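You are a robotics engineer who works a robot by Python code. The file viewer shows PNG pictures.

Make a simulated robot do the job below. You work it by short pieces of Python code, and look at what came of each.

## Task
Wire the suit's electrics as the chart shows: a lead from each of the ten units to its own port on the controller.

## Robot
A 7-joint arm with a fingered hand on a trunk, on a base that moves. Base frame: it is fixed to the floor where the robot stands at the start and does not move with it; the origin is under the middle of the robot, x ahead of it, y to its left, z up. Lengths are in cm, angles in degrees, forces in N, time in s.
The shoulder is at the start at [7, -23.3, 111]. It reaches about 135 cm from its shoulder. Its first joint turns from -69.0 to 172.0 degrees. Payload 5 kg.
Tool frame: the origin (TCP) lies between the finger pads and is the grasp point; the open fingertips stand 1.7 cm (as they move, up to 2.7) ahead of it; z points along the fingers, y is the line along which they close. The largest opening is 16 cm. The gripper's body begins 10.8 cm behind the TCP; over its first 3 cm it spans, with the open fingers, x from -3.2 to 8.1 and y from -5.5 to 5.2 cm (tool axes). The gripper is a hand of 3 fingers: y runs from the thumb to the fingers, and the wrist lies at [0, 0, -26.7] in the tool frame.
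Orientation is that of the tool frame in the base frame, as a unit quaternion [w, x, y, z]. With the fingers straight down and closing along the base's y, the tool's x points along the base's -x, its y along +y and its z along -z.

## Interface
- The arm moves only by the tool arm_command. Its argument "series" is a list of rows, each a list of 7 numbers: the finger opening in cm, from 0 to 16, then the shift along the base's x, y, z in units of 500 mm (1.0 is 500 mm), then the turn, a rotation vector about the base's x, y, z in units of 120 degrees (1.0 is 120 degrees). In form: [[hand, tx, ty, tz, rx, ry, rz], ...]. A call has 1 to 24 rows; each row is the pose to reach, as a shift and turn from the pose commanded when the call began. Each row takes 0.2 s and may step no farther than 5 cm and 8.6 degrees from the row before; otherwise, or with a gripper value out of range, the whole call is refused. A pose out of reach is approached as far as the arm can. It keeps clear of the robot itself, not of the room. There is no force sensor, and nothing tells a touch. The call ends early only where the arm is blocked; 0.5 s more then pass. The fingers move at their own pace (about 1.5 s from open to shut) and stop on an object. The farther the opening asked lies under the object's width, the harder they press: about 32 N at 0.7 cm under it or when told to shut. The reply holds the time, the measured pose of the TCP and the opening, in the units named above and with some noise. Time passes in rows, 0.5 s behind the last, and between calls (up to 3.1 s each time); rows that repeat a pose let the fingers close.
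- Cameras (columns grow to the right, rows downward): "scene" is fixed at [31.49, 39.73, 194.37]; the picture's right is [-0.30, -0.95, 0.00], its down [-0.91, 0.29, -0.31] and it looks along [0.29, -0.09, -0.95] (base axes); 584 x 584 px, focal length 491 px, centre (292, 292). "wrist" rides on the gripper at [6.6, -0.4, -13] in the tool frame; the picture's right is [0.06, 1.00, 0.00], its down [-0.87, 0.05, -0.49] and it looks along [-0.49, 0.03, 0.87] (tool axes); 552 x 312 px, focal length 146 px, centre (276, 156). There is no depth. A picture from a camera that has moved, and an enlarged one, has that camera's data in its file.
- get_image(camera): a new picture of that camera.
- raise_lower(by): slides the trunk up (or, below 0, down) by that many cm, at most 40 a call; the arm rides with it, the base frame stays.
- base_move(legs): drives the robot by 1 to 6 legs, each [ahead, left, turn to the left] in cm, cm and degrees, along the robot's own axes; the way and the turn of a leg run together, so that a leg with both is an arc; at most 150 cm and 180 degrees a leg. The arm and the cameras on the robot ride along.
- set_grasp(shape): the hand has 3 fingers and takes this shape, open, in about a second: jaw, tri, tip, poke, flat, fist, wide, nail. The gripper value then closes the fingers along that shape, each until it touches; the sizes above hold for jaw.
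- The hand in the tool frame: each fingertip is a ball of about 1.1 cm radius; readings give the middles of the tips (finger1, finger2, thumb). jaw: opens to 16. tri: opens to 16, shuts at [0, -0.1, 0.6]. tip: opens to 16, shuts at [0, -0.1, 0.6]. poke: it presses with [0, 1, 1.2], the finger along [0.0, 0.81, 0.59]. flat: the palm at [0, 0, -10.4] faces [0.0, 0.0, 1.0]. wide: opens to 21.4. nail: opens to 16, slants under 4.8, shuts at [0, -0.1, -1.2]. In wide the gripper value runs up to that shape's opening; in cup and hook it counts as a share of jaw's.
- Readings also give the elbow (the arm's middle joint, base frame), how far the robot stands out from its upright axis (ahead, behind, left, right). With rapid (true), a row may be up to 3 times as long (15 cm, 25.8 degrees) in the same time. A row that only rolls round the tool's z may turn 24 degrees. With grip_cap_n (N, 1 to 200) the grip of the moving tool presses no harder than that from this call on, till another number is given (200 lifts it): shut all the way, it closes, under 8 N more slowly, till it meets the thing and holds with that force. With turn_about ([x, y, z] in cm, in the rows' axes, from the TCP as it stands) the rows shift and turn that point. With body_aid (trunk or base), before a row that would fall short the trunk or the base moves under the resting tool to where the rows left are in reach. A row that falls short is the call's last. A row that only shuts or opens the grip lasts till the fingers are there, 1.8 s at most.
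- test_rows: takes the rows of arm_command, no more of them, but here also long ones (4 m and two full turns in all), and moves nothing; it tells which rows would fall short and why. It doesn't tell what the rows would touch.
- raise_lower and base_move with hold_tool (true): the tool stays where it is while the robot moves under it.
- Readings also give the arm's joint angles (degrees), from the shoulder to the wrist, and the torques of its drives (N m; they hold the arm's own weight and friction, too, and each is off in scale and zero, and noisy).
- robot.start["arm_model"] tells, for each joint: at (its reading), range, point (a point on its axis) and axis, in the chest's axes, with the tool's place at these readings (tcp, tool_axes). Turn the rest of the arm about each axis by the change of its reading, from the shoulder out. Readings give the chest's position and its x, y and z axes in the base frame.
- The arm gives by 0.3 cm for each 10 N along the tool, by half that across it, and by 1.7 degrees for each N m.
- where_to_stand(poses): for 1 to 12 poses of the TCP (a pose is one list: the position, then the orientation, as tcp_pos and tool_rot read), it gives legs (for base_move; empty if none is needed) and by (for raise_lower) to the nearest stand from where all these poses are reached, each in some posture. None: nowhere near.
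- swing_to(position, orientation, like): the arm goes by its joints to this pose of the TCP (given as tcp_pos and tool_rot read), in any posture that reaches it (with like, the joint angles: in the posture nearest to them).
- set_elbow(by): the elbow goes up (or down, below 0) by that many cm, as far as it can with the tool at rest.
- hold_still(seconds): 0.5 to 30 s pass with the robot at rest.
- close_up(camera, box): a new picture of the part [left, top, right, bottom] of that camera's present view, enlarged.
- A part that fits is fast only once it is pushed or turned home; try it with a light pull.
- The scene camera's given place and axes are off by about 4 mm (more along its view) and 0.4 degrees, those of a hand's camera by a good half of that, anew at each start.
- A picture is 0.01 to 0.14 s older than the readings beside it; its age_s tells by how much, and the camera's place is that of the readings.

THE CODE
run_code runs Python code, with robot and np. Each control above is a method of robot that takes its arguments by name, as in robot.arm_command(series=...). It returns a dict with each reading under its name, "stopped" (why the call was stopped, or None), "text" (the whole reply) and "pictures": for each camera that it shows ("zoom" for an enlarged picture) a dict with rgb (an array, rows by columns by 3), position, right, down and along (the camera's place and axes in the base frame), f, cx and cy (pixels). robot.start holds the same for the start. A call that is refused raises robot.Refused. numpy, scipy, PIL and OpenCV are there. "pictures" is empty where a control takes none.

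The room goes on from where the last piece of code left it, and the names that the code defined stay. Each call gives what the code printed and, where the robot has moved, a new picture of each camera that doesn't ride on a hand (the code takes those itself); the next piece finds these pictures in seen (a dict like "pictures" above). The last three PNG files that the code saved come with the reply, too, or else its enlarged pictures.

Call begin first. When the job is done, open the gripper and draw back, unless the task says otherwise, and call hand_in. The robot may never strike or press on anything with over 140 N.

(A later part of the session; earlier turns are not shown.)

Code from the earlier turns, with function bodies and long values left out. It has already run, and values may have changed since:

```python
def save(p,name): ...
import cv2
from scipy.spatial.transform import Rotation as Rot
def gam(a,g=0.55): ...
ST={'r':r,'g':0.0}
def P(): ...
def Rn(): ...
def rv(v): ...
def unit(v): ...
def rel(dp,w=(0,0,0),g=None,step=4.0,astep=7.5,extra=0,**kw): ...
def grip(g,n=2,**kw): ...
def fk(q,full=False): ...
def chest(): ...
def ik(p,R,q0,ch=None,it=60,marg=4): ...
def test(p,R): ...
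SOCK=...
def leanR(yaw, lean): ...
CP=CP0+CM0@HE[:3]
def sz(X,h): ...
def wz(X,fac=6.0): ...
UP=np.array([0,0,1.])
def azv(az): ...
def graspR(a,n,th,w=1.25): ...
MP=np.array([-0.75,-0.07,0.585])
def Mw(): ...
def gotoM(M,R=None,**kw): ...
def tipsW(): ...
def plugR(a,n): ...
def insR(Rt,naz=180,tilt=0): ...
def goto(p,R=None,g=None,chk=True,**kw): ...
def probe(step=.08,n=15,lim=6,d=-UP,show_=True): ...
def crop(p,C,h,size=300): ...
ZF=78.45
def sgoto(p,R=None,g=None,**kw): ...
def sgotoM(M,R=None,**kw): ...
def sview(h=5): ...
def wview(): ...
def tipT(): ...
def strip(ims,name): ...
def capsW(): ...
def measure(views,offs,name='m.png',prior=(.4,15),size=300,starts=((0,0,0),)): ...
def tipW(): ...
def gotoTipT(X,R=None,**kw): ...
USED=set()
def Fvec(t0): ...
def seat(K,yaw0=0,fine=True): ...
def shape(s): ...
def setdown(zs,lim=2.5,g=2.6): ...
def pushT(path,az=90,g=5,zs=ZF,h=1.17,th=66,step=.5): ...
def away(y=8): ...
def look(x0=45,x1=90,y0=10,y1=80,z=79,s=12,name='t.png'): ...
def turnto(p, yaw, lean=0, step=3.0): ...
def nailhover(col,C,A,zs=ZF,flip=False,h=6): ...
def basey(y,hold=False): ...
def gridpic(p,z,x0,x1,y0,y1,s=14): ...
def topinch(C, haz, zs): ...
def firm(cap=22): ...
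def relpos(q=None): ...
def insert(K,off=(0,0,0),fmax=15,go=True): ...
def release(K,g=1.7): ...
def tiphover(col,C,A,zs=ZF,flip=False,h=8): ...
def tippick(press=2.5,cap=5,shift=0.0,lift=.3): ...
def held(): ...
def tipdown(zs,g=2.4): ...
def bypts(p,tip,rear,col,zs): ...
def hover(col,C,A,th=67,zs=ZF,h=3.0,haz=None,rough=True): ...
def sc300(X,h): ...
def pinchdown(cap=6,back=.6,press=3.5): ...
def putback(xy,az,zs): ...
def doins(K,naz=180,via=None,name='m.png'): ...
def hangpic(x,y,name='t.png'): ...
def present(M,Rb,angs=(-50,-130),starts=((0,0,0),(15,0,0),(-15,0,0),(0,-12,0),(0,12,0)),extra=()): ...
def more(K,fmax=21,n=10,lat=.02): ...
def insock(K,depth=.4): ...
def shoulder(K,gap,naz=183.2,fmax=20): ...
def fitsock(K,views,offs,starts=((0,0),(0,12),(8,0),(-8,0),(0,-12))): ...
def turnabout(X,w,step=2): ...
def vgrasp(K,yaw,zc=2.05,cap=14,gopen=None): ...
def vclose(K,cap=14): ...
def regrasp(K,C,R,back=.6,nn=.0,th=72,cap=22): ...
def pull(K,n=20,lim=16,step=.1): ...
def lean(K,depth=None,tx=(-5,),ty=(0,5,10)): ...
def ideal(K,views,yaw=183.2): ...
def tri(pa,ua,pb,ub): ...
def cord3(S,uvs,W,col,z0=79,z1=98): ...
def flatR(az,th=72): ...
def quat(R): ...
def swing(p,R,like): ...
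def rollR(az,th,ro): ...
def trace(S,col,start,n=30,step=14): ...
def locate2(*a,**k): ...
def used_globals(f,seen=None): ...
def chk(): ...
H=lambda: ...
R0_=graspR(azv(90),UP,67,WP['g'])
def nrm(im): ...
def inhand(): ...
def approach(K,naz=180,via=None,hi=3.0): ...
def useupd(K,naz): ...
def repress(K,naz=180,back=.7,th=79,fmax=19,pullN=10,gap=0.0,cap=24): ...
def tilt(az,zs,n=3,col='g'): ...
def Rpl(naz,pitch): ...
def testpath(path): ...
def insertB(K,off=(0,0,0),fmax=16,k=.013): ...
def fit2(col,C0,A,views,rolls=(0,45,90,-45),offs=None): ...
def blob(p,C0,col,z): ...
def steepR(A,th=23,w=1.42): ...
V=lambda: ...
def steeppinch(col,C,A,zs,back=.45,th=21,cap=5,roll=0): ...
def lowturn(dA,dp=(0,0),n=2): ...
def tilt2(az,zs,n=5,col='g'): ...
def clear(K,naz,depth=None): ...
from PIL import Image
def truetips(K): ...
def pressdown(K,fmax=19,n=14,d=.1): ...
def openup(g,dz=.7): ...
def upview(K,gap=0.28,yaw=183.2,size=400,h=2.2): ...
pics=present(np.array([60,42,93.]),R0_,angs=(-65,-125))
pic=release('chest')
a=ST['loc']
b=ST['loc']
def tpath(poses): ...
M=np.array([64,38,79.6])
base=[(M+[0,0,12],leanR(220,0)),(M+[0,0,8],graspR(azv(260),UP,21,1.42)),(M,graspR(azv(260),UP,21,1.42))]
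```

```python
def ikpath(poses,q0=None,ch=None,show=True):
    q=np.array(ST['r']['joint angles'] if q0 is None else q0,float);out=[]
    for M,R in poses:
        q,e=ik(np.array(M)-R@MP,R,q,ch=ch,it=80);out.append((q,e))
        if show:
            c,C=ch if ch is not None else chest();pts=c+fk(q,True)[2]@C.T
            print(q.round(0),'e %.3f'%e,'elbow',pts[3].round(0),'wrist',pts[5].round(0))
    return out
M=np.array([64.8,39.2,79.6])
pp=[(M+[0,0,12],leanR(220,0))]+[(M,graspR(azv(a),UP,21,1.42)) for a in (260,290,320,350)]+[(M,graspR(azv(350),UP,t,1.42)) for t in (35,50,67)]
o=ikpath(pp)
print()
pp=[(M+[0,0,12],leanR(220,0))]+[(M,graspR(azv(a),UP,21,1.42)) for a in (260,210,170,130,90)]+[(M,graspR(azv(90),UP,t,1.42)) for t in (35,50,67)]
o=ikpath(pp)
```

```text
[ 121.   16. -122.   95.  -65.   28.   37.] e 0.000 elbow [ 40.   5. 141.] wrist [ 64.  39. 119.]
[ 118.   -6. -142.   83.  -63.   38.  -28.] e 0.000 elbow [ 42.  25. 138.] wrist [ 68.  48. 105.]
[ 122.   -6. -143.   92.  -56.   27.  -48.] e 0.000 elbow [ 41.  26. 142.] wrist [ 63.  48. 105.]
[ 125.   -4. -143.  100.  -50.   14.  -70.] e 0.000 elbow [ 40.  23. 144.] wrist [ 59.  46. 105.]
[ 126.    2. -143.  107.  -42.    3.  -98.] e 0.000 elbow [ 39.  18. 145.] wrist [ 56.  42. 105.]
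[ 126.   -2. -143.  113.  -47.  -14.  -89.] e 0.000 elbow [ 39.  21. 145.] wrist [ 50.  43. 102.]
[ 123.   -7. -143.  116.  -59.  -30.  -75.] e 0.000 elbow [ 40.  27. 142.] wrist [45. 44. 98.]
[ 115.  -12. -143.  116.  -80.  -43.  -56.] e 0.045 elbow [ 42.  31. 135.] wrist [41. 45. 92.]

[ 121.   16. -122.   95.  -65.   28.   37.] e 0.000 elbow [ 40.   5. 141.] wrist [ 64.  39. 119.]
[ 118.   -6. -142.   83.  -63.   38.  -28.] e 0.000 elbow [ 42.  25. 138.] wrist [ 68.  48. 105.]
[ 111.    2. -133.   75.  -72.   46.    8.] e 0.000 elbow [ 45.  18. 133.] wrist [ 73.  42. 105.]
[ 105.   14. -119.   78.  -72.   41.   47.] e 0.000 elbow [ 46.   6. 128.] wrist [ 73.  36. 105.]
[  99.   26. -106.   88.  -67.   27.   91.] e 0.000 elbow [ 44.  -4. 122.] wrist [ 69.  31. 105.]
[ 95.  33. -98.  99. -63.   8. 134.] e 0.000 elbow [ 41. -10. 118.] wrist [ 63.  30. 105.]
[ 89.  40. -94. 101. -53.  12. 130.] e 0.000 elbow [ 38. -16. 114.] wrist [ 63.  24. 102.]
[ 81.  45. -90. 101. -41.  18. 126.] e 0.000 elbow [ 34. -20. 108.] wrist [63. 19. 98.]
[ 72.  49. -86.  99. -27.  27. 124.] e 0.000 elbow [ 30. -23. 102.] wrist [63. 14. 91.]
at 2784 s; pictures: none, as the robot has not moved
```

```python
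CY,AY=np.array([64.8,39.18,79.08]),258.8
Rs=graspR(azv(AY),UP,21,1.42);M=np.r_[(CY-.45*azv(AY))[:2],ZF+1.65]
grip(2.6,1)
sgotoM(M+[0,-3,14],leanR(215,0));sgotoM(M+[0,0,9],Rs);gotoM(M+[0,0,5],Rs,step=2)
w=wz(CY,4);CY,AY=locate2('r',CY,AY,ZF,p=w,rough=True)
print(ST['r']['joint angles'])
strip([ST['loc'],gam(crop(w,CY+[0,2,0],7,300)['rgb'],.75)],'a.png')
```

```text
plug r [64.85 39.09 79.13] az -101.2 roll 4 err 0.047
[121.7, -4.8, -138.7, 84.1, -67.6, 40.0, -29.0]
at 2790 s; pictures: scene, a.png
```

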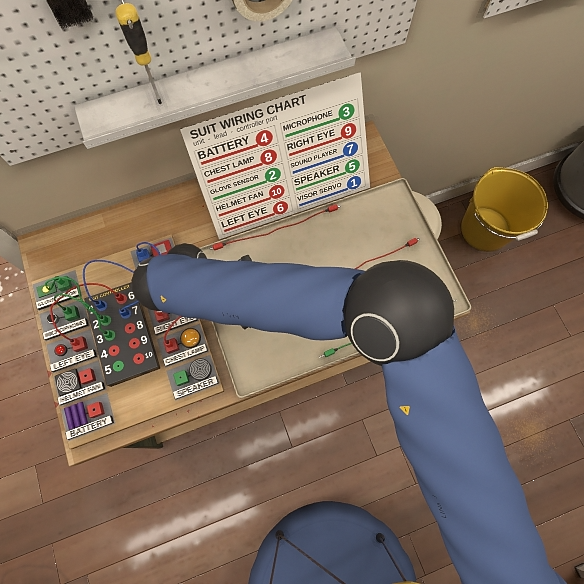

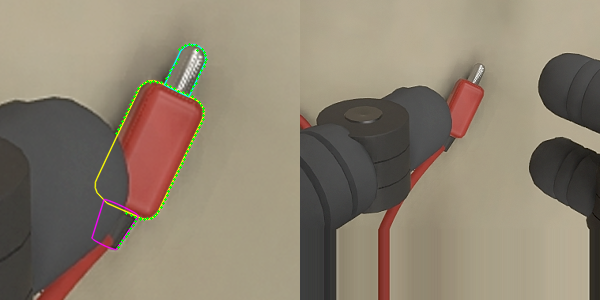

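```python
AY=AY%360
ims=steeppinch('r',CY,AY,ZF,back=.65,th=21,cap=4)
strip([ST['loc']]+ims,'a.png')
```

```text
plug r [64.88 39.19 79.1 ] az -100.9 roll 1 err 0.022
[(79.93, 2.1), (79.94, 3.2)] [(79.78, 2.7)] [[1.63, 0.94, 0.63], [-1.49, 1.42, 0.66], [0.06, -1.43, 0.31]] [1.32 1.58]
at 2801 s; pictures: scene, a.png
```

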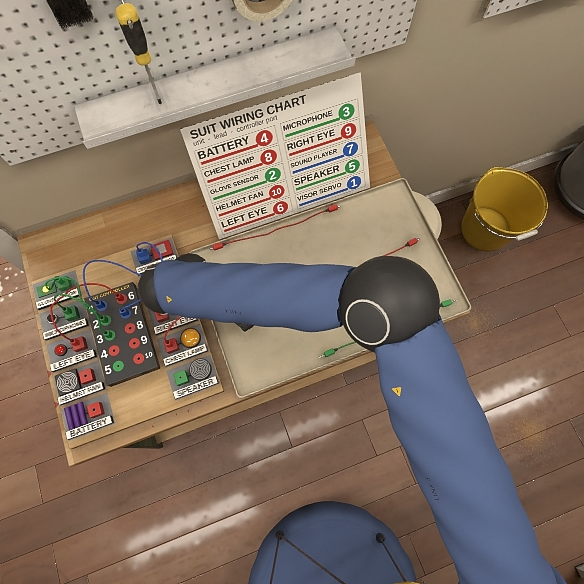

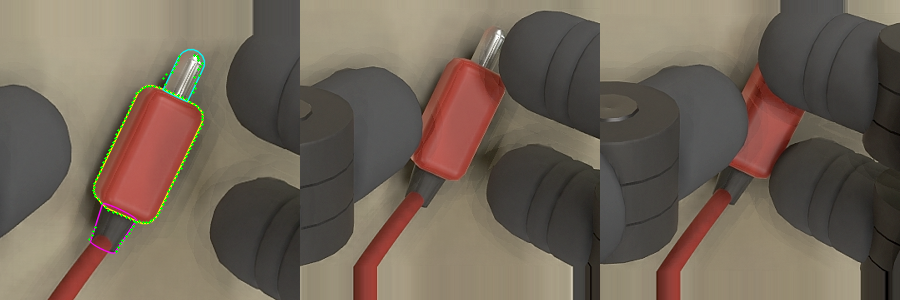

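```python
ims=lowturn(-82,(-.5,1.2),n=3)
print(ST['r']['joint angles'])
strip(ims,'a.png')
```

```text
[(79.85, 2.1)] [[-1.47, 1.3, 0.57], [0.06, -1.43, 0.31]] [64.82 40.22 80.  ]
[(79.84, 1.8)] [[-1.47, 1.3, 0.57], [0.06, -1.43, 0.31]] [64.67 40.54 79.99]
[(79.84, 3.8)] [[-1.47, 1.3, 0.57], [0.06, -1.43, 0.31]] [64.52 41.01 79.99]
[107.3, 10.6, -122.0, 77.7, -71.6, 43.2, 42.5]
at 2812 s; pictures: scene, a.png
```

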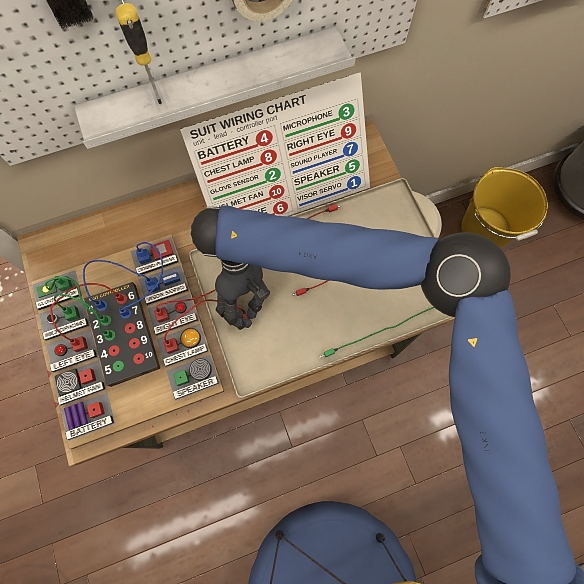

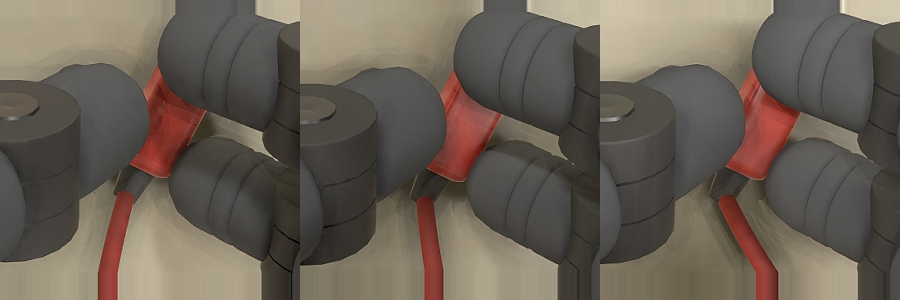

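```python
ims=lowturn(-78,(-1.0,1.2),n=3)
print(ST['r']['joint angles'])
strip(ims+[gam(crop(wz(Mw(),2.5),Mw(),8,300)['rgb'],.75)],'a.png');save(sz(np.array([66,45,80.]),14),'b.png')
```

```text
[(79.73, 2.2)] [[-1.49, 1.38, 0.54], [0.06, -1.43, 0.31]] [64.09 41.34 79.9 ]
[(79.79, 2.4)] [[-1.49, 1.38, 0.54], [0.06, -1.43, 0.31]] [63.77 41.73 79.96]
[(79.81, 2.7)] [[-1.49, 1.38, 0.54], [0.02, -1.31, 0.41]] [63.61 42.29 79.94]
[96.1, 29.6, -99.3, 99.0, -63.0, 11.4, 128.5]
at 2824 s; pictures: scene, a.png, b.png
```

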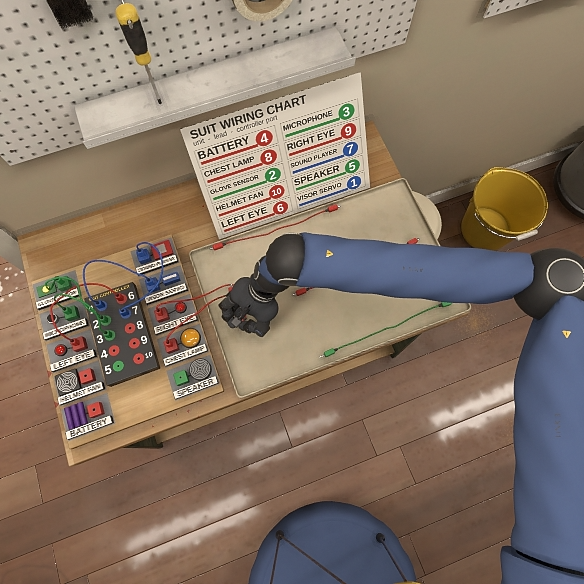

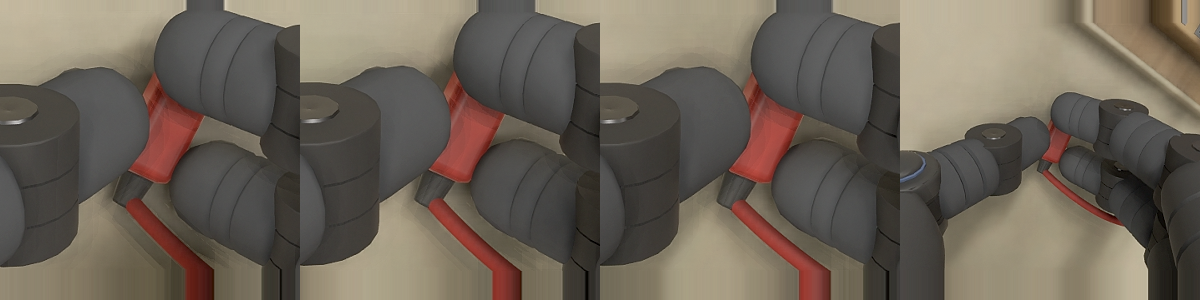

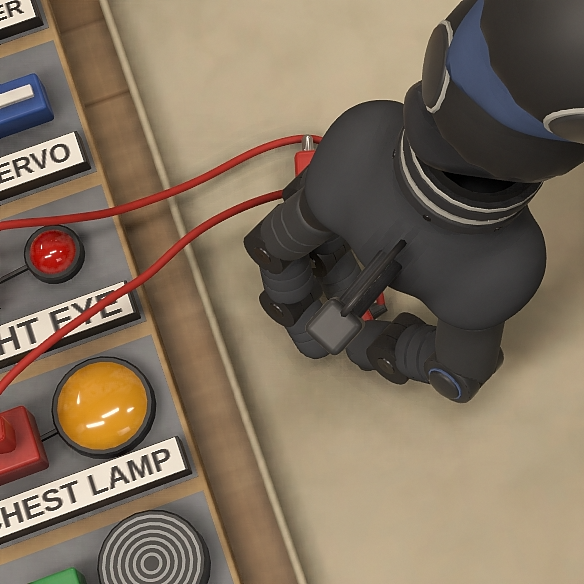

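```python
ims=tilt2(98,ZF,n=5,col='r')
print(ST['r']['joint angles'])
strip(ims[1:],'a.png');strip([gam(crop(wz(Mw(),2.5),Mw(),8,500)['rgb'],.75),crop(sz(Mw()+[2,0,0],12),Mw()+[2,0,0],11,500)['rgb']],'b.png')
```

```text
every row is in reach
fingertips at the last pose, as now bent (base frame): [[6
0 [(79.72, 2.9)] [1.27 1.44] [[-1.49, 1.46, 0.65], [0.02, -1.31, 0.41]]
1 [(79.77, 2.4)] [1.33 1.51] [[-1.5, 1.4, 0.6], [0.02, -1.31, 0.41]]
2 [(79.72, 0.7), (79.71, 5.0)] [1.27 1.45] [[-1.5, 1.4, 0.6], [0.02, -1.31, 0.41]]
3 [(79.5, 1.6), (79.5, 3.8)] [1.05 1.24] [[-1.54, 1.5, 0.62], [0.02, -1.31, 0.41]]
4 [(79.44, 1.9), (79.44, 2.2)] [0.98 1.17] [[-1.54, 1.5, 0.62], [0.02, -1.31, 0.41]]
[73.0, 44.9, -86.1, 96.7, -31.5, 32.5, 119.1]
at 2837 s; pictures: scene, a.png, b.png
```

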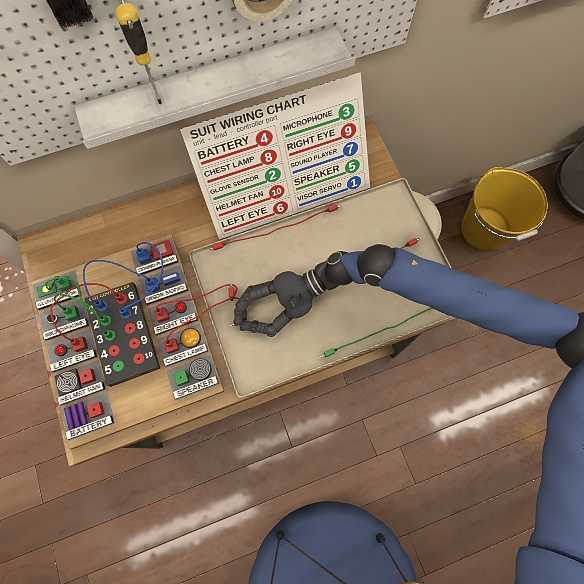

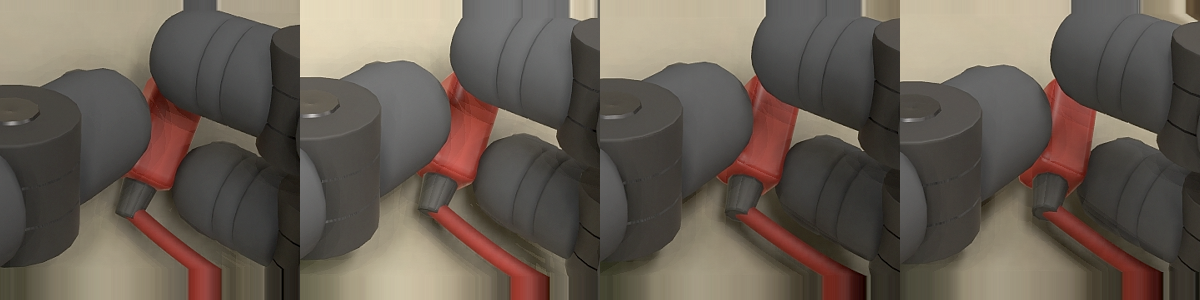

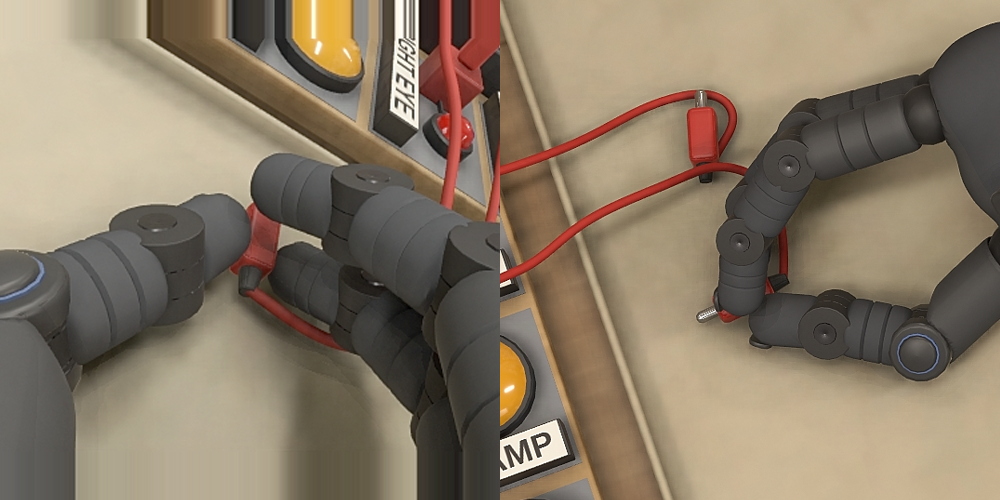

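```python
def aftertilt(az,col):
    o=probe(.07,4,2.5,show_=False);aa=azv(az)
    ST['Ct']=MP+[0,.2,0]+Rn().T@(.6*aa-.4*UP);ST['Rt']=Rn().T@plugR(aa,UP);ST['col']=col
    grip(0,3,grip_cap_n=6);firm();return H()
a=aftertilt(98,'r');rel([-.5,0,6],step=2);b=H()
pics=present(np.array([62,44,92.]),R0_,angs=(-65,-125))
strip([a,b]+pics,'a.png')
for nz in (180,160,200):print(nz,clear('8',nz))
```

```text
held [[1.48, 0.43, 0.45], [-1.48, 1.54, 0.74], [0.0, -1.19, 0.35]]
STOPPED: stopped in row 11: the arm was blocked; the commanded pose is now the measured one
Traceback (most recent call last):
  File "code303", line 6, in <module>
    pics=present(np.array([62,44,92.]),R0_,angs=(-65,-125))
  File "code91", line 5, in present
    gotoM(M,rv(an*ax)@Rb,step=2,astep=6);V.append(sview())
    ~~~~~^^^^^^^^^^^^^^^^^^^^^^^^^^^^^^^
  File "code20", line 13, in gotoM
    return goto(np.array(M)-R@MP,R,**kw)
  File "code29", line 7, in goto
    if chk and (e>1.0 or ea>2.5): raise RuntimeError('fell short %.1f cm %.1f deg; j %s'%(e,ea,ST['r']['joint angles']))
                                  ^^^^^^^^^^^^^^^^^^^^^^^^^^^^^^^^^^^^^^^^^^^^^^^^^^^^^^^^^^^^^^^^^^^^^^^^^^^^^^^^^^^^^^
RuntimeError: fell short 3.2 cm 0.6 deg; j [62.5, 50.6, -89.1, 114.1, 21.7, 11.4, 8.3]
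at 2850 s; pictures: scene, 5256_zoom.png, 5259_zoom.png, 5262_zoom.png
```

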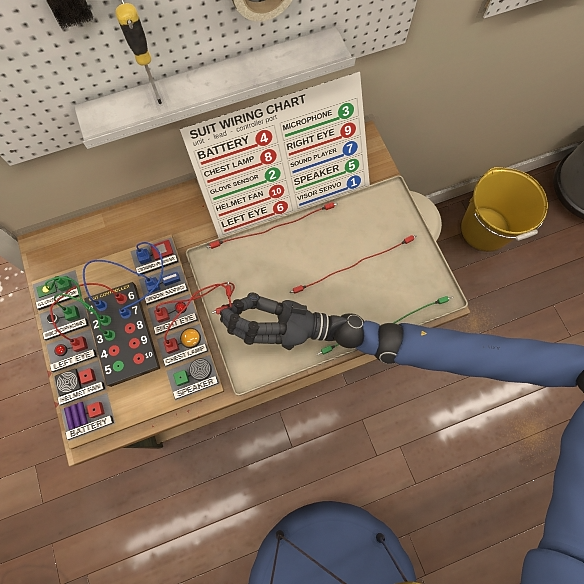

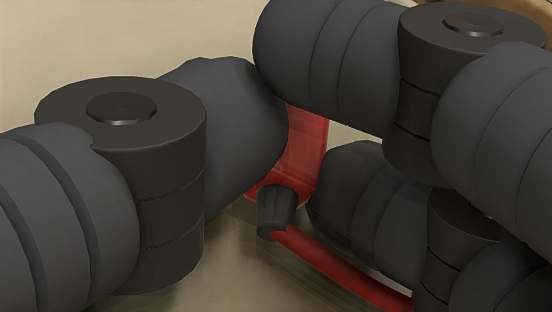

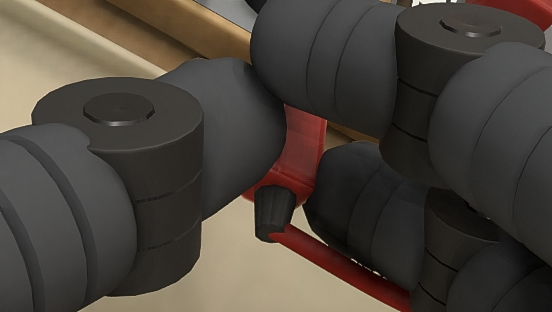

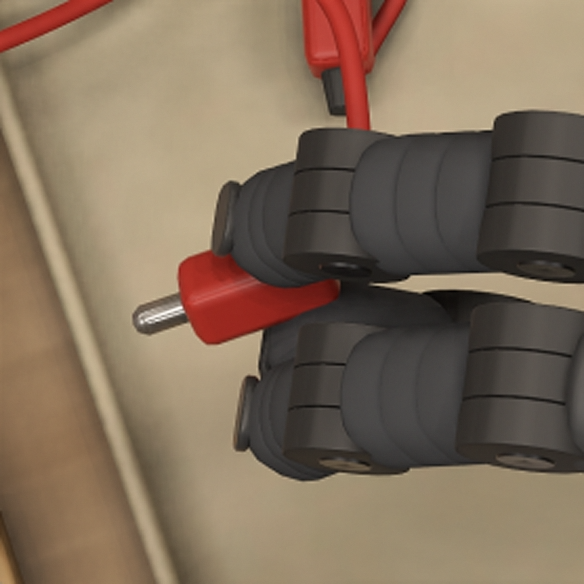

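```python
def armpts():
    c,C=chest();return c+fk(ST['r']['joint angles'],True)[2]@C.T
print(armpts().round(1));print('M',Mw(),'cam',P()+Rn()@CP,ST['r']['elbow'],ST['r']['chest position'],ST['r']['fingertips'])
print(ST['r']['text'][:600] if 'text' in ST['r'] else '')
save(sz(np.array([55,5,80.]),30),'b.png');strip([H()],'a.png')
```

```text
[[ -8.1  25.7 114.8]
 [ -8.1  16.9 114.8]
 [  1.4   3.9 109.9]
 [ 26.3 -24.   97.1]
 [ 46.2  12.4  87.4]
 [ 51.3  20.2  88.8]
 [ 53.3  25.1  90. ]]
M [62.17 44.01 95.21] cam [54.46 34.53 85.61] [26.25, -23.83, 97.07] [-14.77, 39.76, 114.78] [[1.56, 0.28, 0.37], [-1.59, 1.46, 0.8], [0.0, -1.1, 0.41]]
time: 2849.8
tcp_pos: [61.59, 43.78, 94.48]
tool_rot: [0.511, -0.195, 0.588, 0.596]
grip_width: 0.0
shape: tip
fingertips: [[1.56, 0.28, 0.37], [-1.59, 1.46, 0.8], [0.0, -1.1, 0.41]]
joint angles: [62.5, 50.6, -89.1, 114.1, 21.7, 11.4, 8.3]
joint torques: [45.22, 7.59, 17.09, 3.63, 3.92, 0.77, 0.11]
elbow: [26.25, -23.83, 97.07]
joints allow a turn about the tool's z of: [170.0, -190.0]
trunk travel left (down, up): [-53.8, 40.2]
robot x, y, heading: [-15.0, 40.72, 0.2]
stands out: [81.5, 28.0, 28.0, 72.9]
chest position: [-14.77, 39.76, 114.78]
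chest axes: [[1.0, 0.0037, -0.0037], [-0.0037, 1
at 2850 s; pictures: b.png, a.png
```

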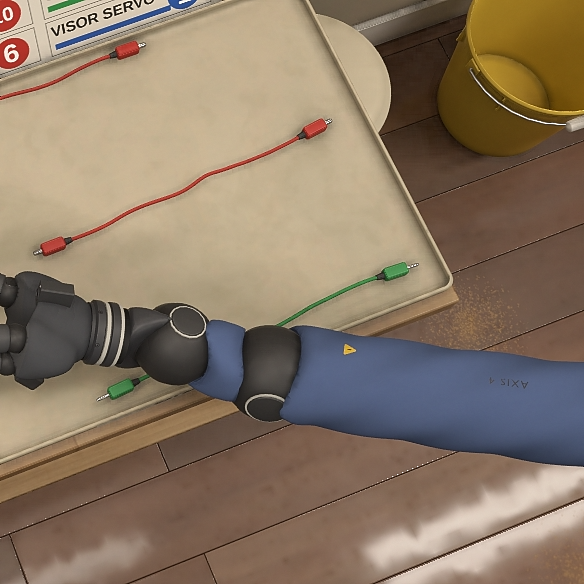

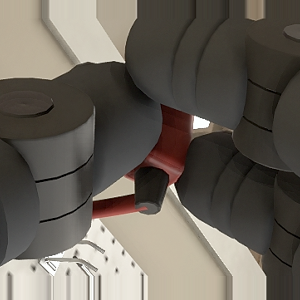

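```python
def present2(M,Rb,angs=(-65,-118),starts=((0,0,0),(15,0,0),(-15,0,0),(0,-12,0),(0,12,0))):
    assert M[2]>=94.5
    ax=unit([Rb[0,2],Rb[1,2],0]);V=[]
    if Mw()[2]<M[2]-1: rel([0,0,M[2]-Mw()[2]],step=2)
    for an in angs:
        gotoM(M,rv(an*ax)@Rb,step=2,astep=6);V.append(sview());print(' arm z',armpts()[3:,2].round(1))
    gotoM(M,rv(angs[0]*ax)@Rb,step=2,astep=6)
    V.append(wview());ST['views']=V
    return measure(V,[.05]*(len(V)-1)+[.015],starts=starts,name=None)
V=[sview()];M=np.array([62,44,95.2]);ax=unit([R0_[0,2],R0_[1,2],0])
gotoM(M,rv(-65*ax)@R0_,step=2,astep=6);V=[sview()]+V+[wview()];ST['views']=V
pics=measure(V,[.05,.05,.015],starts=((0,0,0),(15,0,0),(-15,0,0),(0,-12,0),(0,12,0)),name=None)
strip(pics,'a.png')
S0=robot.start['pictures']['scene']['rgb'];S1=robot.get_image(camera='scene')['pictures']['scene']['rgb']
g0,g1=[cv2.cvtColor(s,cv2.COLOR_RGB2GRAY) for s in(S0,S1)]
Image.fromarray(cv2.resize(np.stack([g0,g1,g1],2)[40:480,0:520],None,fx=2,fy=2,interpolation=cv2.INTER_CUBIC)).save('b.png')
for nz in (180,160,200):print(nz,clear('8',nz))
```

```text
tip [0.16 0.33 3.63] moved [0.19 0.01 0.24] axis [0.41 0.09 0.91] turn [ 5. -1.  3.] offs [ 0.05 -0.   -0.07  0.03 -0.    0.  ] sd [0.04 0.02 0.04 1.98 0.29 0.55] 
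 in plug frame (a,b,n): G [-0.11  1.21  2.26] F [-0.91 -1.46  0.31] T [-0.85  1.58  0.45]
180 {'reye': (np.float64(3.07), 10), '3': (np.float64(0.39), 5), 'chest': (np.float64(5.46), 9), '2': (np.float64(3.31), 7), '1': (np.float64(6.49), 7), '6': (np.float64(6.19), 4), 'visor': (np.float64(8.55), 9), '7': (np.float64(2.43), 4)}
160 {'reye': (np.float64(3.95), 9), '3': (np.float64(-0.17), 5), 'chest': (np.float64(5.03), 10), '2': (np.float64(2.24), 5), '1': (np.float64(5.83), 5), '6': (np.float64(5.61), 7), 'visor': (9, 7), '7': (np.float64(1.89), 7)}
200 {'reye': (np.float64(2.63), 9), '3': (np.float64(1.34), 5), 'chest': (np.float64(5.03), 1), '2': (np.float64(3.74), 7), '1': (np.float64(7.06), 7), '6': (np.float64(5.59), 9), 'visor': (np.float64(7.58), 10), '7': (np.float64(2.19), 8)}
at 2853 s; pictures: scene, a.png, b.png
```

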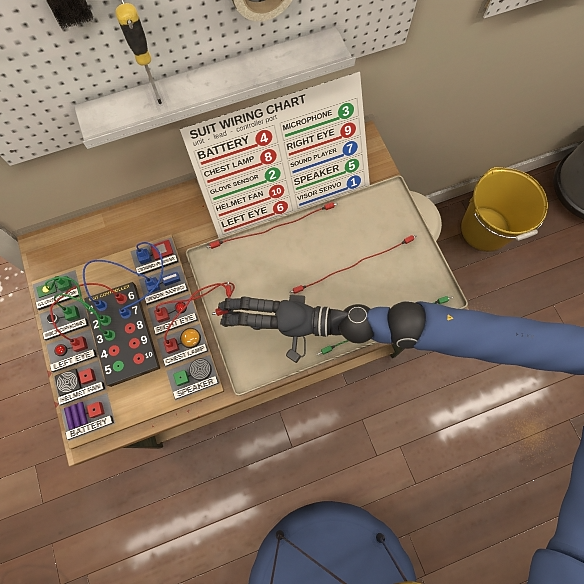

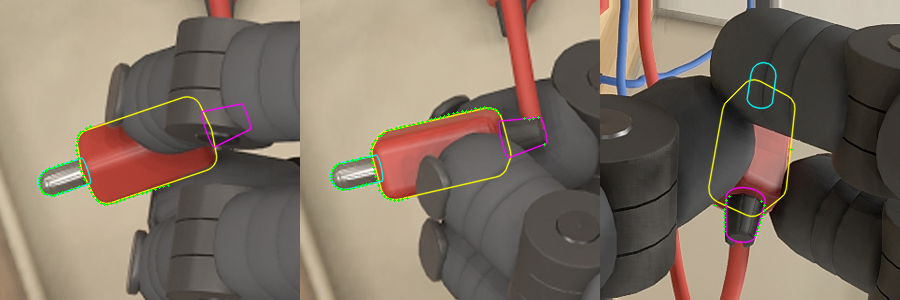

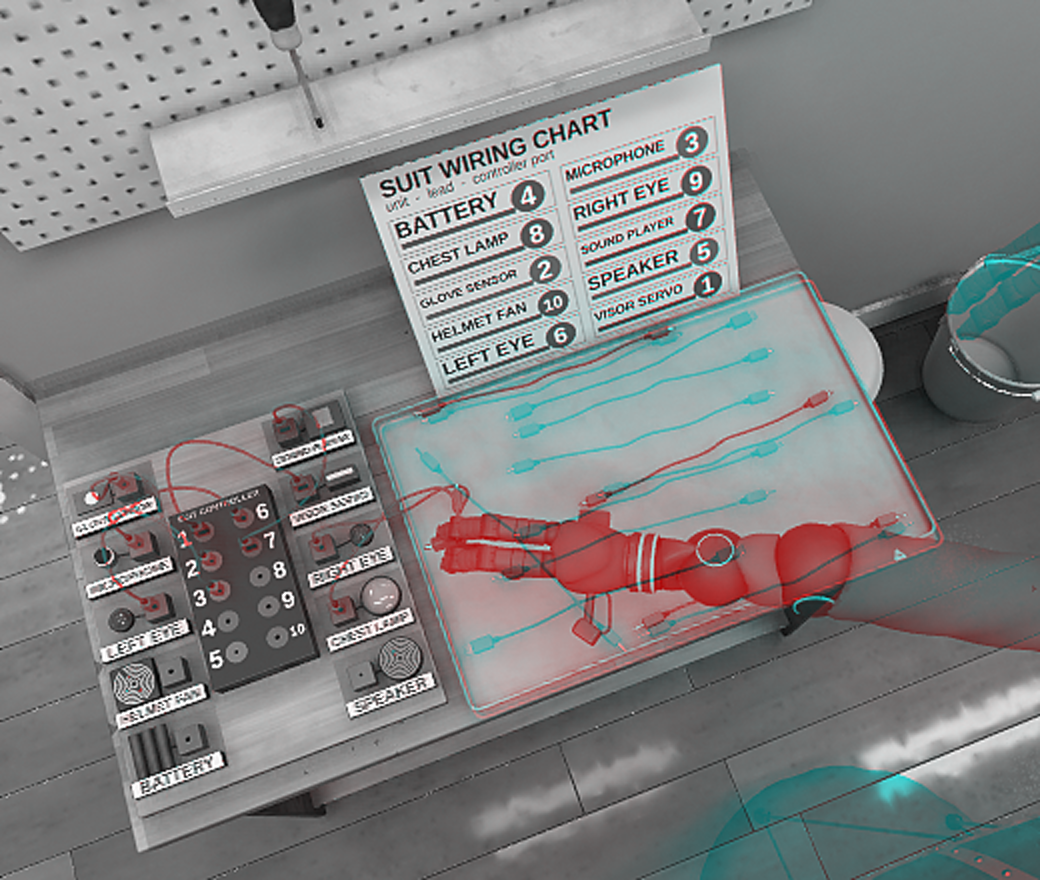

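```python
Ri=insR(ST['Rt'],195);X=np.array([63,50,92.])
print(test(X-Ri@tipT(),Ri)[:100])
gotoTipT(X,Ri,step=2,astep=6);print(ST['r']['joint angles'],armpts()[3:,2])
basey(58,hold=True);print(ST['r']['joint angles'],tipW(),ST['r']['stopped'])
W=robot.get_image(camera='wrist')['pictures']['wrist']
strip([gam(cv2.resize(W['rgb'],None,fx=2,fy=2,interpolation=cv2.INTER_CUBIC),.75)],'a.png');save(sz(np.array([67,56,84.]),16),'b.png')
```

```text
every row is in reach
fingertips at the last pose, as now bent (base frame): [[61.1, 48.2, 94.4], [6
[112.3, 22.1, -101.2, 110.0, -66.5, -2.1, 44.1] [134.28 128.76 120.09 115.09]
[114.1, 39.3, -104.0, 116.7, -65.5, -0.3, 33.4] [63.   50.   91.94] None
at 2861 s; pictures: scene, a.png, b.png
```

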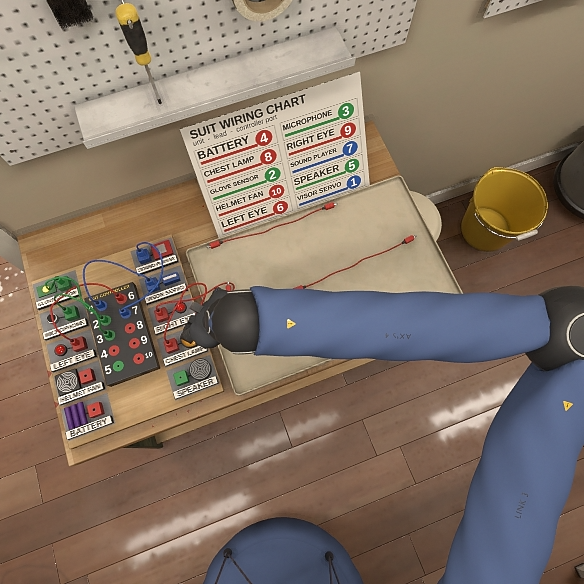

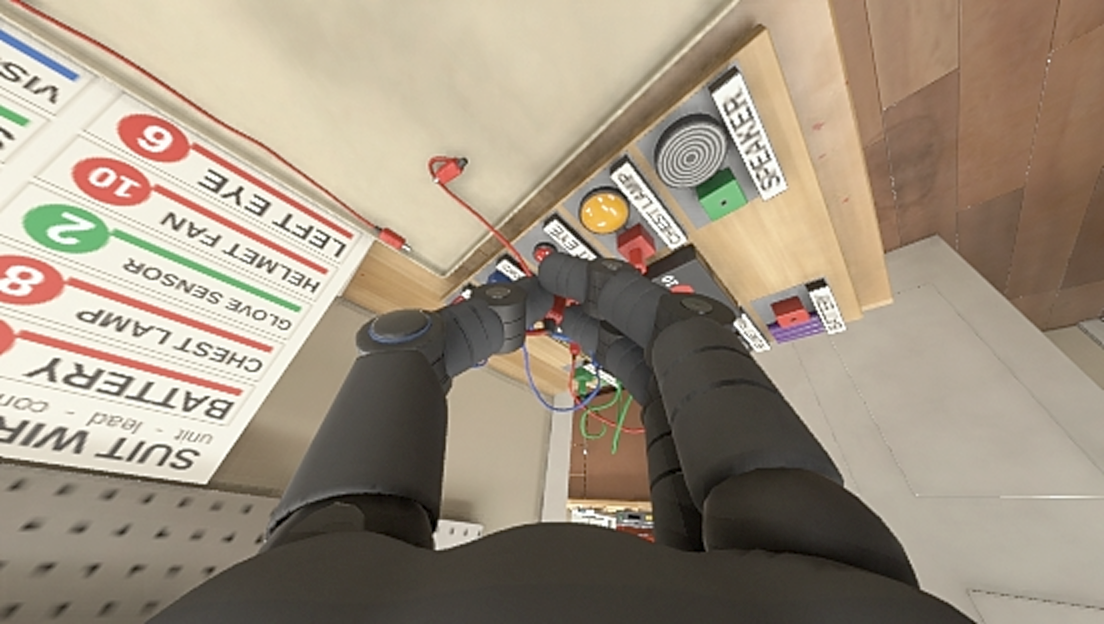

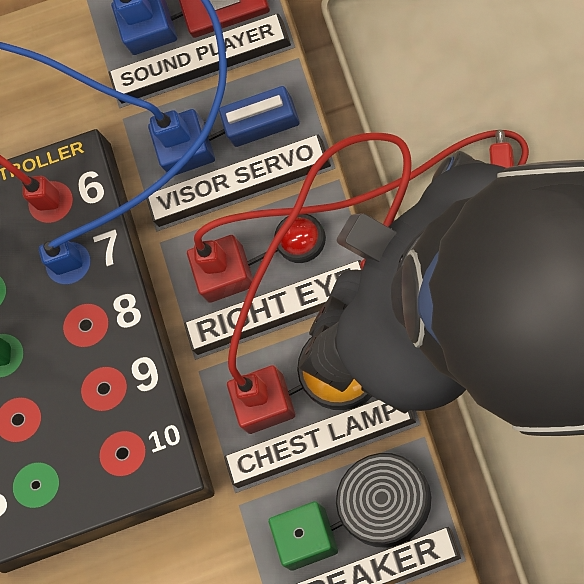

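```python
Ri=insR(ST['Rt'],195)
gotoTipT(np.array([62,58,94.]),Ri,step=2);gotoTipT(np.array([64,66,92.]),Ri,step=2)
ims=approach('8',195)
print(ST['r']['joint angles']);X=SOCK['8']+[0,-2,3]
strip(ims+[gam(crop(wz(X,2),X,9,300)['rgb'],.75)],'a.png');save(sz(np.array([69,60,84.]),16),'b.png')
```

```text
in-hand change [-0.1 -0.8  2. ] tip [0.04 0.09 0.08]
[106.4, 20.5, -105.3, 102.9, -61.2, -6.3, 37.4]
at 2866 s; pictures: scene, a.png, b.png
```

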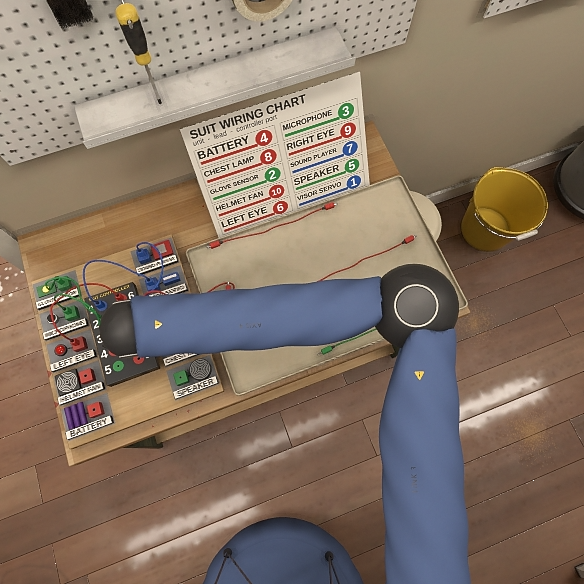

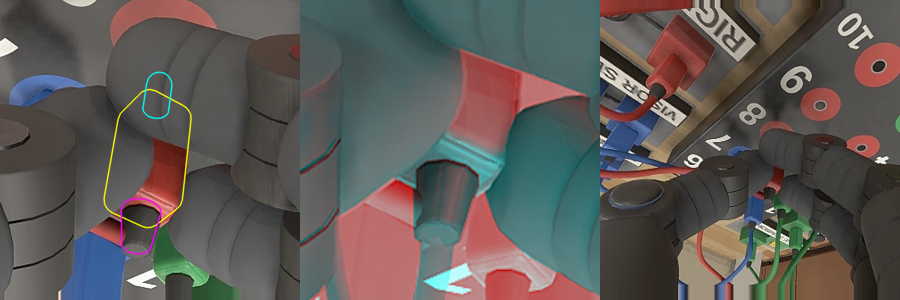

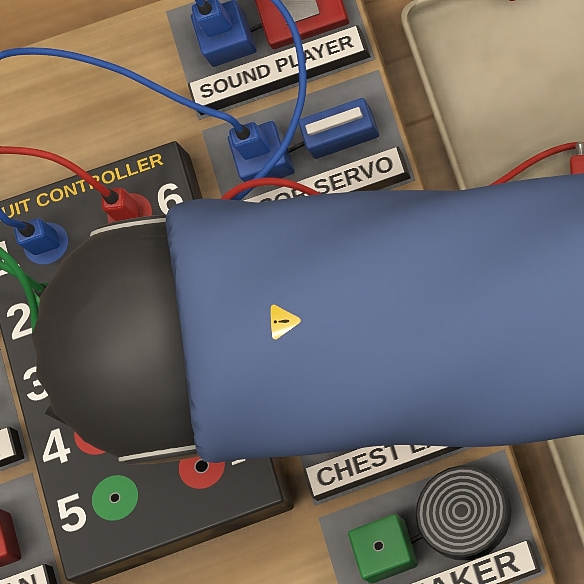

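```python
s=insert('8')
strip([ST['ins'],upview('8',gap=0,yaw=195,size=300)],'a.png')
```

```text
fine ['9', '10', '5', 'bat'] [ 0.02  0.04 -0.01] cost 0.5
 err [ 0.02 -0.03 -0.78]
 fine ['10', '5', 'bat'] [0.11 0.07 0.06] cost 3.3
 err [ 0.01 -0.13  0.09]
-0.28:1 -0.28:1 -0.04:0 0.06:0 0.02:1 0.22:1 0.38:3 (s0.02) 0.36:5 0.39:5 (s0.07) 0.52:5 0.55:7 (s0.10) 0.55:6 0.67:9 (s0.12) 0.81:9 0.73:10 (s0.14) 0.99:10 (s0.12) 1.11:8 (s0.13) 1.12:8 1.24:9 (s0.14) 1.26:14 (s0.15) 1.27:15 (s0.17) | home F [-1.1 -2.1 15.3] [[1.52, -0.05, 0.35], [-1.59, 1.46, 0.8], [0.03, -0.85, 0.32]]
at 2878 s; pictures: scene, a.png
```

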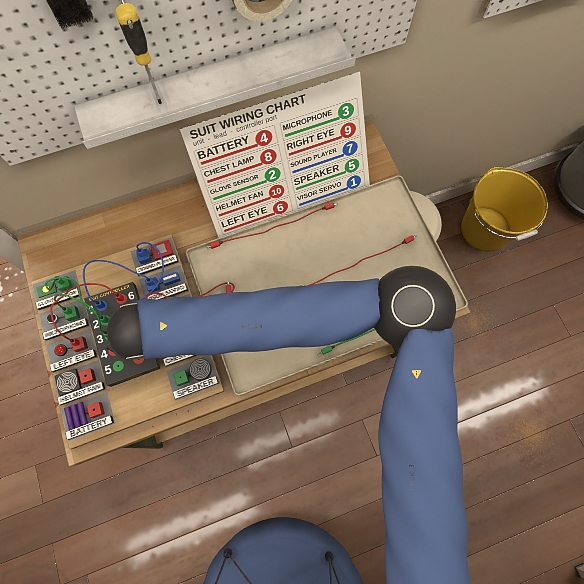

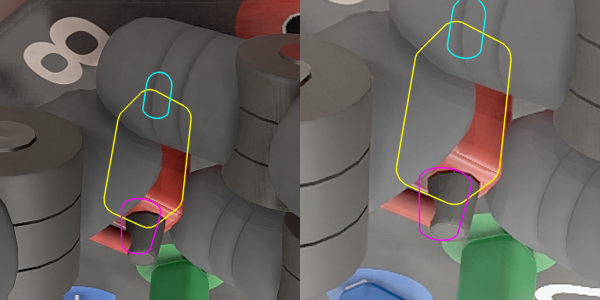

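```python
def release2(K,naz,un=.65,g=1.65,dz=.65):
    rel([0,0,un]);f=Fvec(ST['t0']);openup(g,dz);print('unloaded',f.round(1),'open',Fvec(ST['t0']).round(1));USED.add(K)
    return [seat(K,yaw0=naz-180),upview(K,gap=0,yaw=naz,size=300,h=2.8)]
def retreat(naz):
    n=azv(naz);rel(n*1.0+UP*1.2,step=.7);rel(n*2+UP*3,step=1);rel(n*2+UP*5,g=3,step=2)
ims=release2('8',195)
strip(ims,'a.png')
```

```text
unloaded [-0.3 -1.2  4.2] open [ 0.6 -0.1  0.3]
seat 8 gap 0.02 +- 0.03 xy [ 0.03 -0.03] tilt [-0.7  0.8]
at 2880 s; pictures: scene, a.png
```

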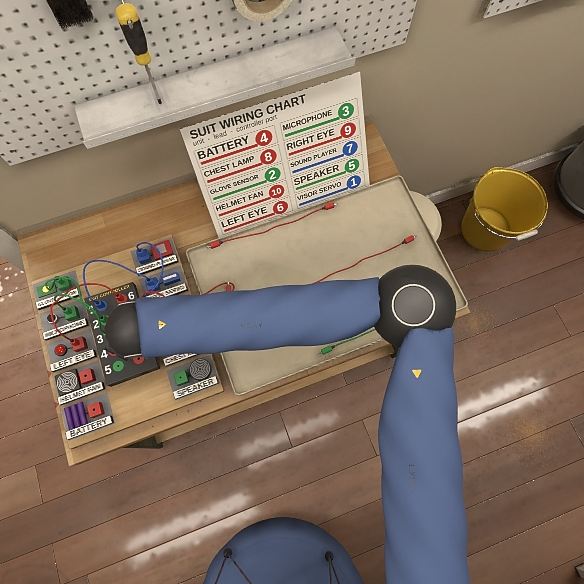

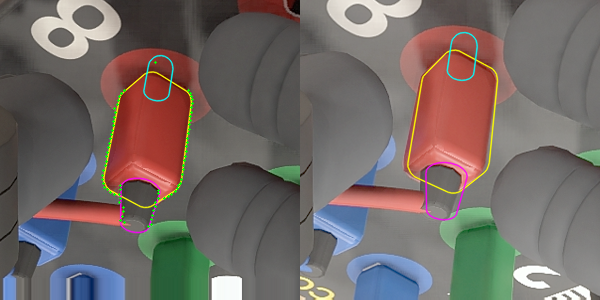

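```python
retreat(195)
sgoto([54,56,104],leanR(180,20));W1=wz(np.array([68,58,85.]),2)
sgoto([58,30,104],leanR(180,20));away(y=5)
S1=sz(np.array([69,56,83.]),17);save(S1,'b.png');strip([gam(W1['rgb'],.75)],'a.png')
```

```text
at 2890 s; pictures: scene, b.png, a.png
```

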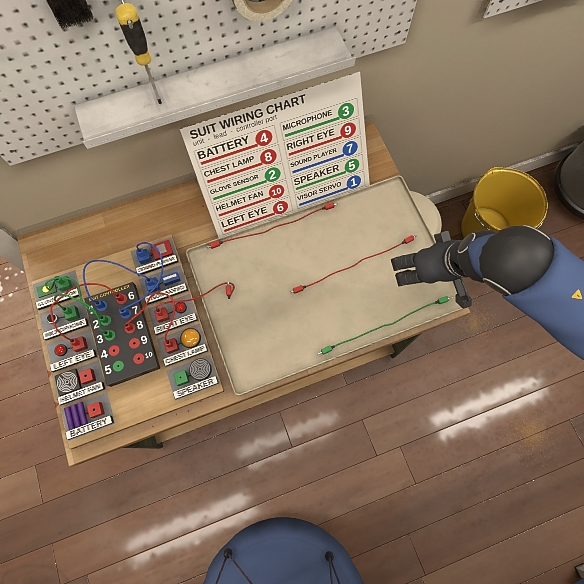

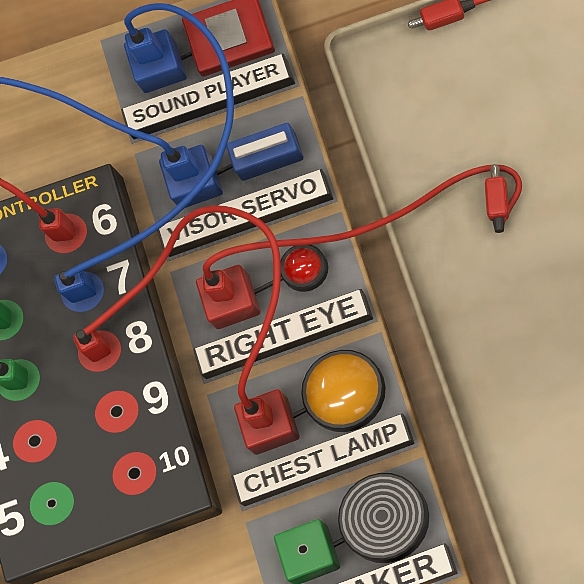

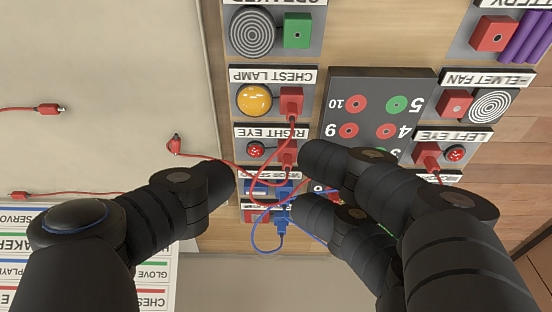

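```python
basey(45)
CE,AE=locate2('r',[72,43.5,79.1],-12)
CE,AE=tiphover('r',CE,AE,zs=ZF,flip=True,h=8)
w1=wz(CE,6);s1=sz(CE,6)
strip([ST['loc'],gam(crop(w1,CE,3.5,300)['rgb'],.75)],'a.png');print(ST['r']['joint angles'])
goto(P()+[3,0,0],leanR(168,35),step=2);w2=wz(CE,6)
strip([gam(crop(w1,CE,3.5,450)['rgb'],.75),gam(crop(w2,CE,3.5,450)['rgb'],.75)],'b.png')
```

```text
plug r [71.9  43.24 79.12] az -11.3 roll -3 err 0.040
plug r [71.81 43.23 79.14] az -11.3 roll -5 err 0.040
[112.4, 13.6, -118.8, 82.3, -69.9, 24.4, 78.6]
at 2901 s; pictures: scene, a.png, b.png
```

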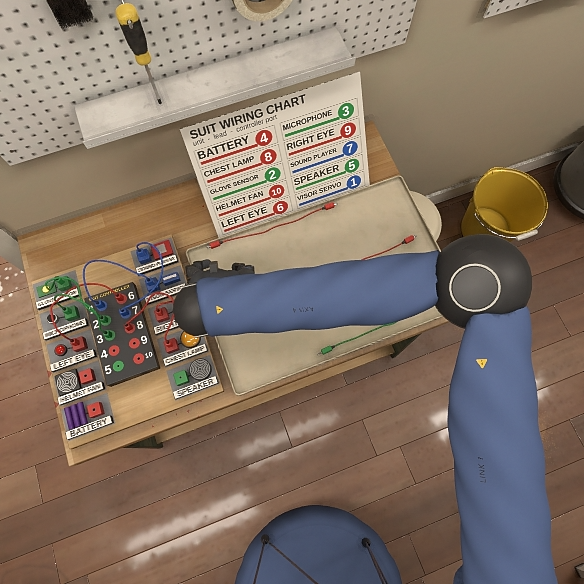

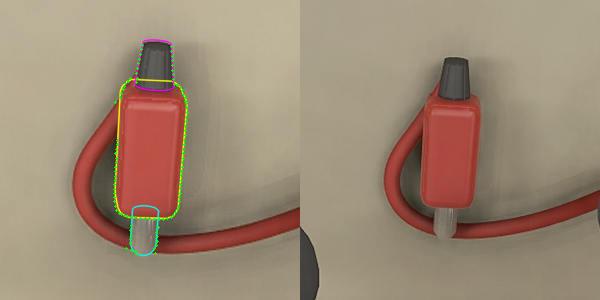

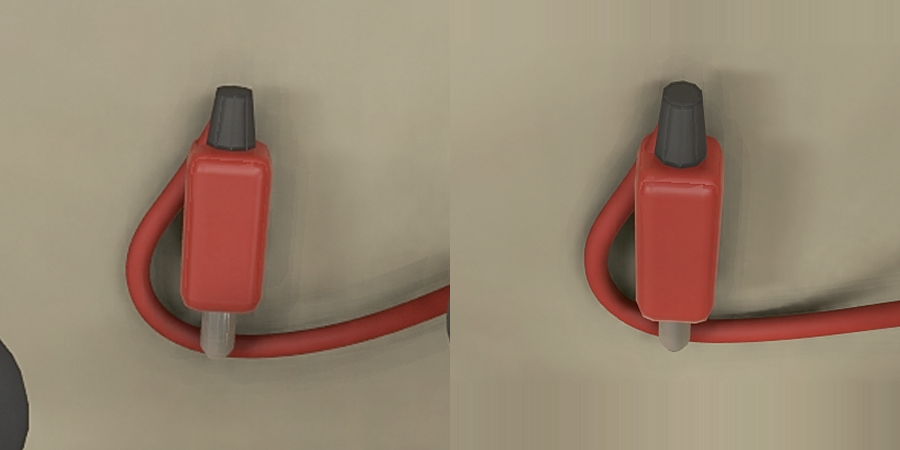

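```python
goto([CE[0],CE[1],ZF+10],leanR(168.7,0),step=2)
CE,AE=nailhover('r',CE,AE,zs=ZF,flip=True,h=6)
R=leanR(AE+180,0);C=CE
goto([C[0],C[1],ZF+2.4],R,g=2.1,step=2);e=np.array([C[0],C[1],ZF+2.4])-P();rel(e*.6+[0,0,-1.1],step=.6)
a=held();o=probe(.1,14,2.0,show_=False);print(o,P()[2]-ZF,tipsW()[:,2]-ZF,ST['r']['fingertips']);b=held()
strip([a,b],'a.png')
```

```text
plug r [71.97 43.25 79.15] az -11.4 roll -6 err 0.036
[(78.95, 1.3), (78.89, 1.0), (78.77, 1.9), (78.67, 1.7), (78.66, 1.1), (78.58, 1.1), (78.55, 1.9), (78.3, 1.4), (78.2, 1.1), (78.1, 0.9), (78.07, 1.5), (78.04, 1.6), (77.93, 3.5)] 0.060000000000002274 [1.29 1.32 1.29] [[1.49, 2.13, -1.23], [-1.52, 2.09, -1.26], [0.01, -2.27, -1.23]]
at 2918 s; pictures: scene, a.png
```

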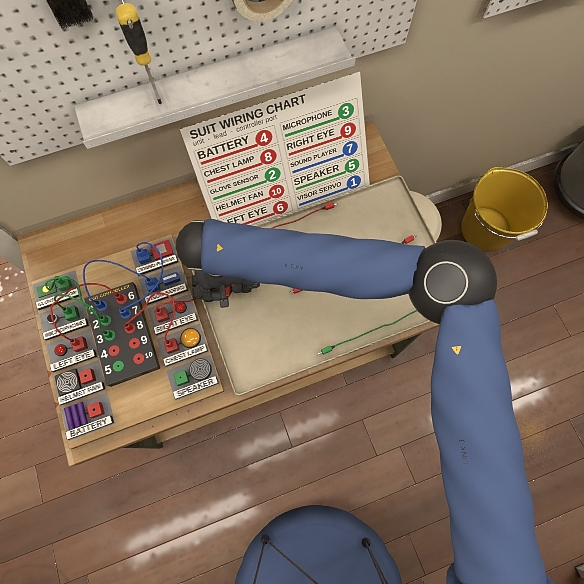

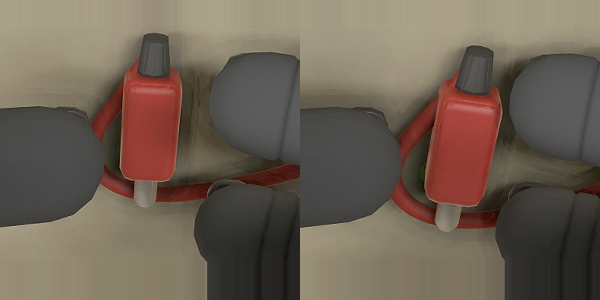

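```python
rel([0,0,.62],step=.4);w=wz(CE,6);C2,A2=locate2('r',CE,AE,ZF,p=w,rough=False,rolls=(0,))
e=(C2-P())*[1,1,0];print(e,P()[2]-ZF)
rel(e*.8,[0,0,(A2-AE)*.8]);a=held()
grip(0,4,grip_cap_n=5);b=held();print(ST['r']['grip_width'],ST['r']['fingertips'])
rel([0,0,1.2],step=.5);c=held();print(ST['r']['grip_width'])
strip([a,b,c],'a.png')
```

```text
plug r [71.79 43.62 79.11] az -16.6 roll -3 err 0.041
[-0.18  0.39  0.  ] 0.6599999999999966
0.58 [[1.44, 1.24, -1.2], [-1.54, 1.34, -1.18], [0.02, -1.54, -1.23]]
0.53
at 2922 s; pictures: scene, a.png
```

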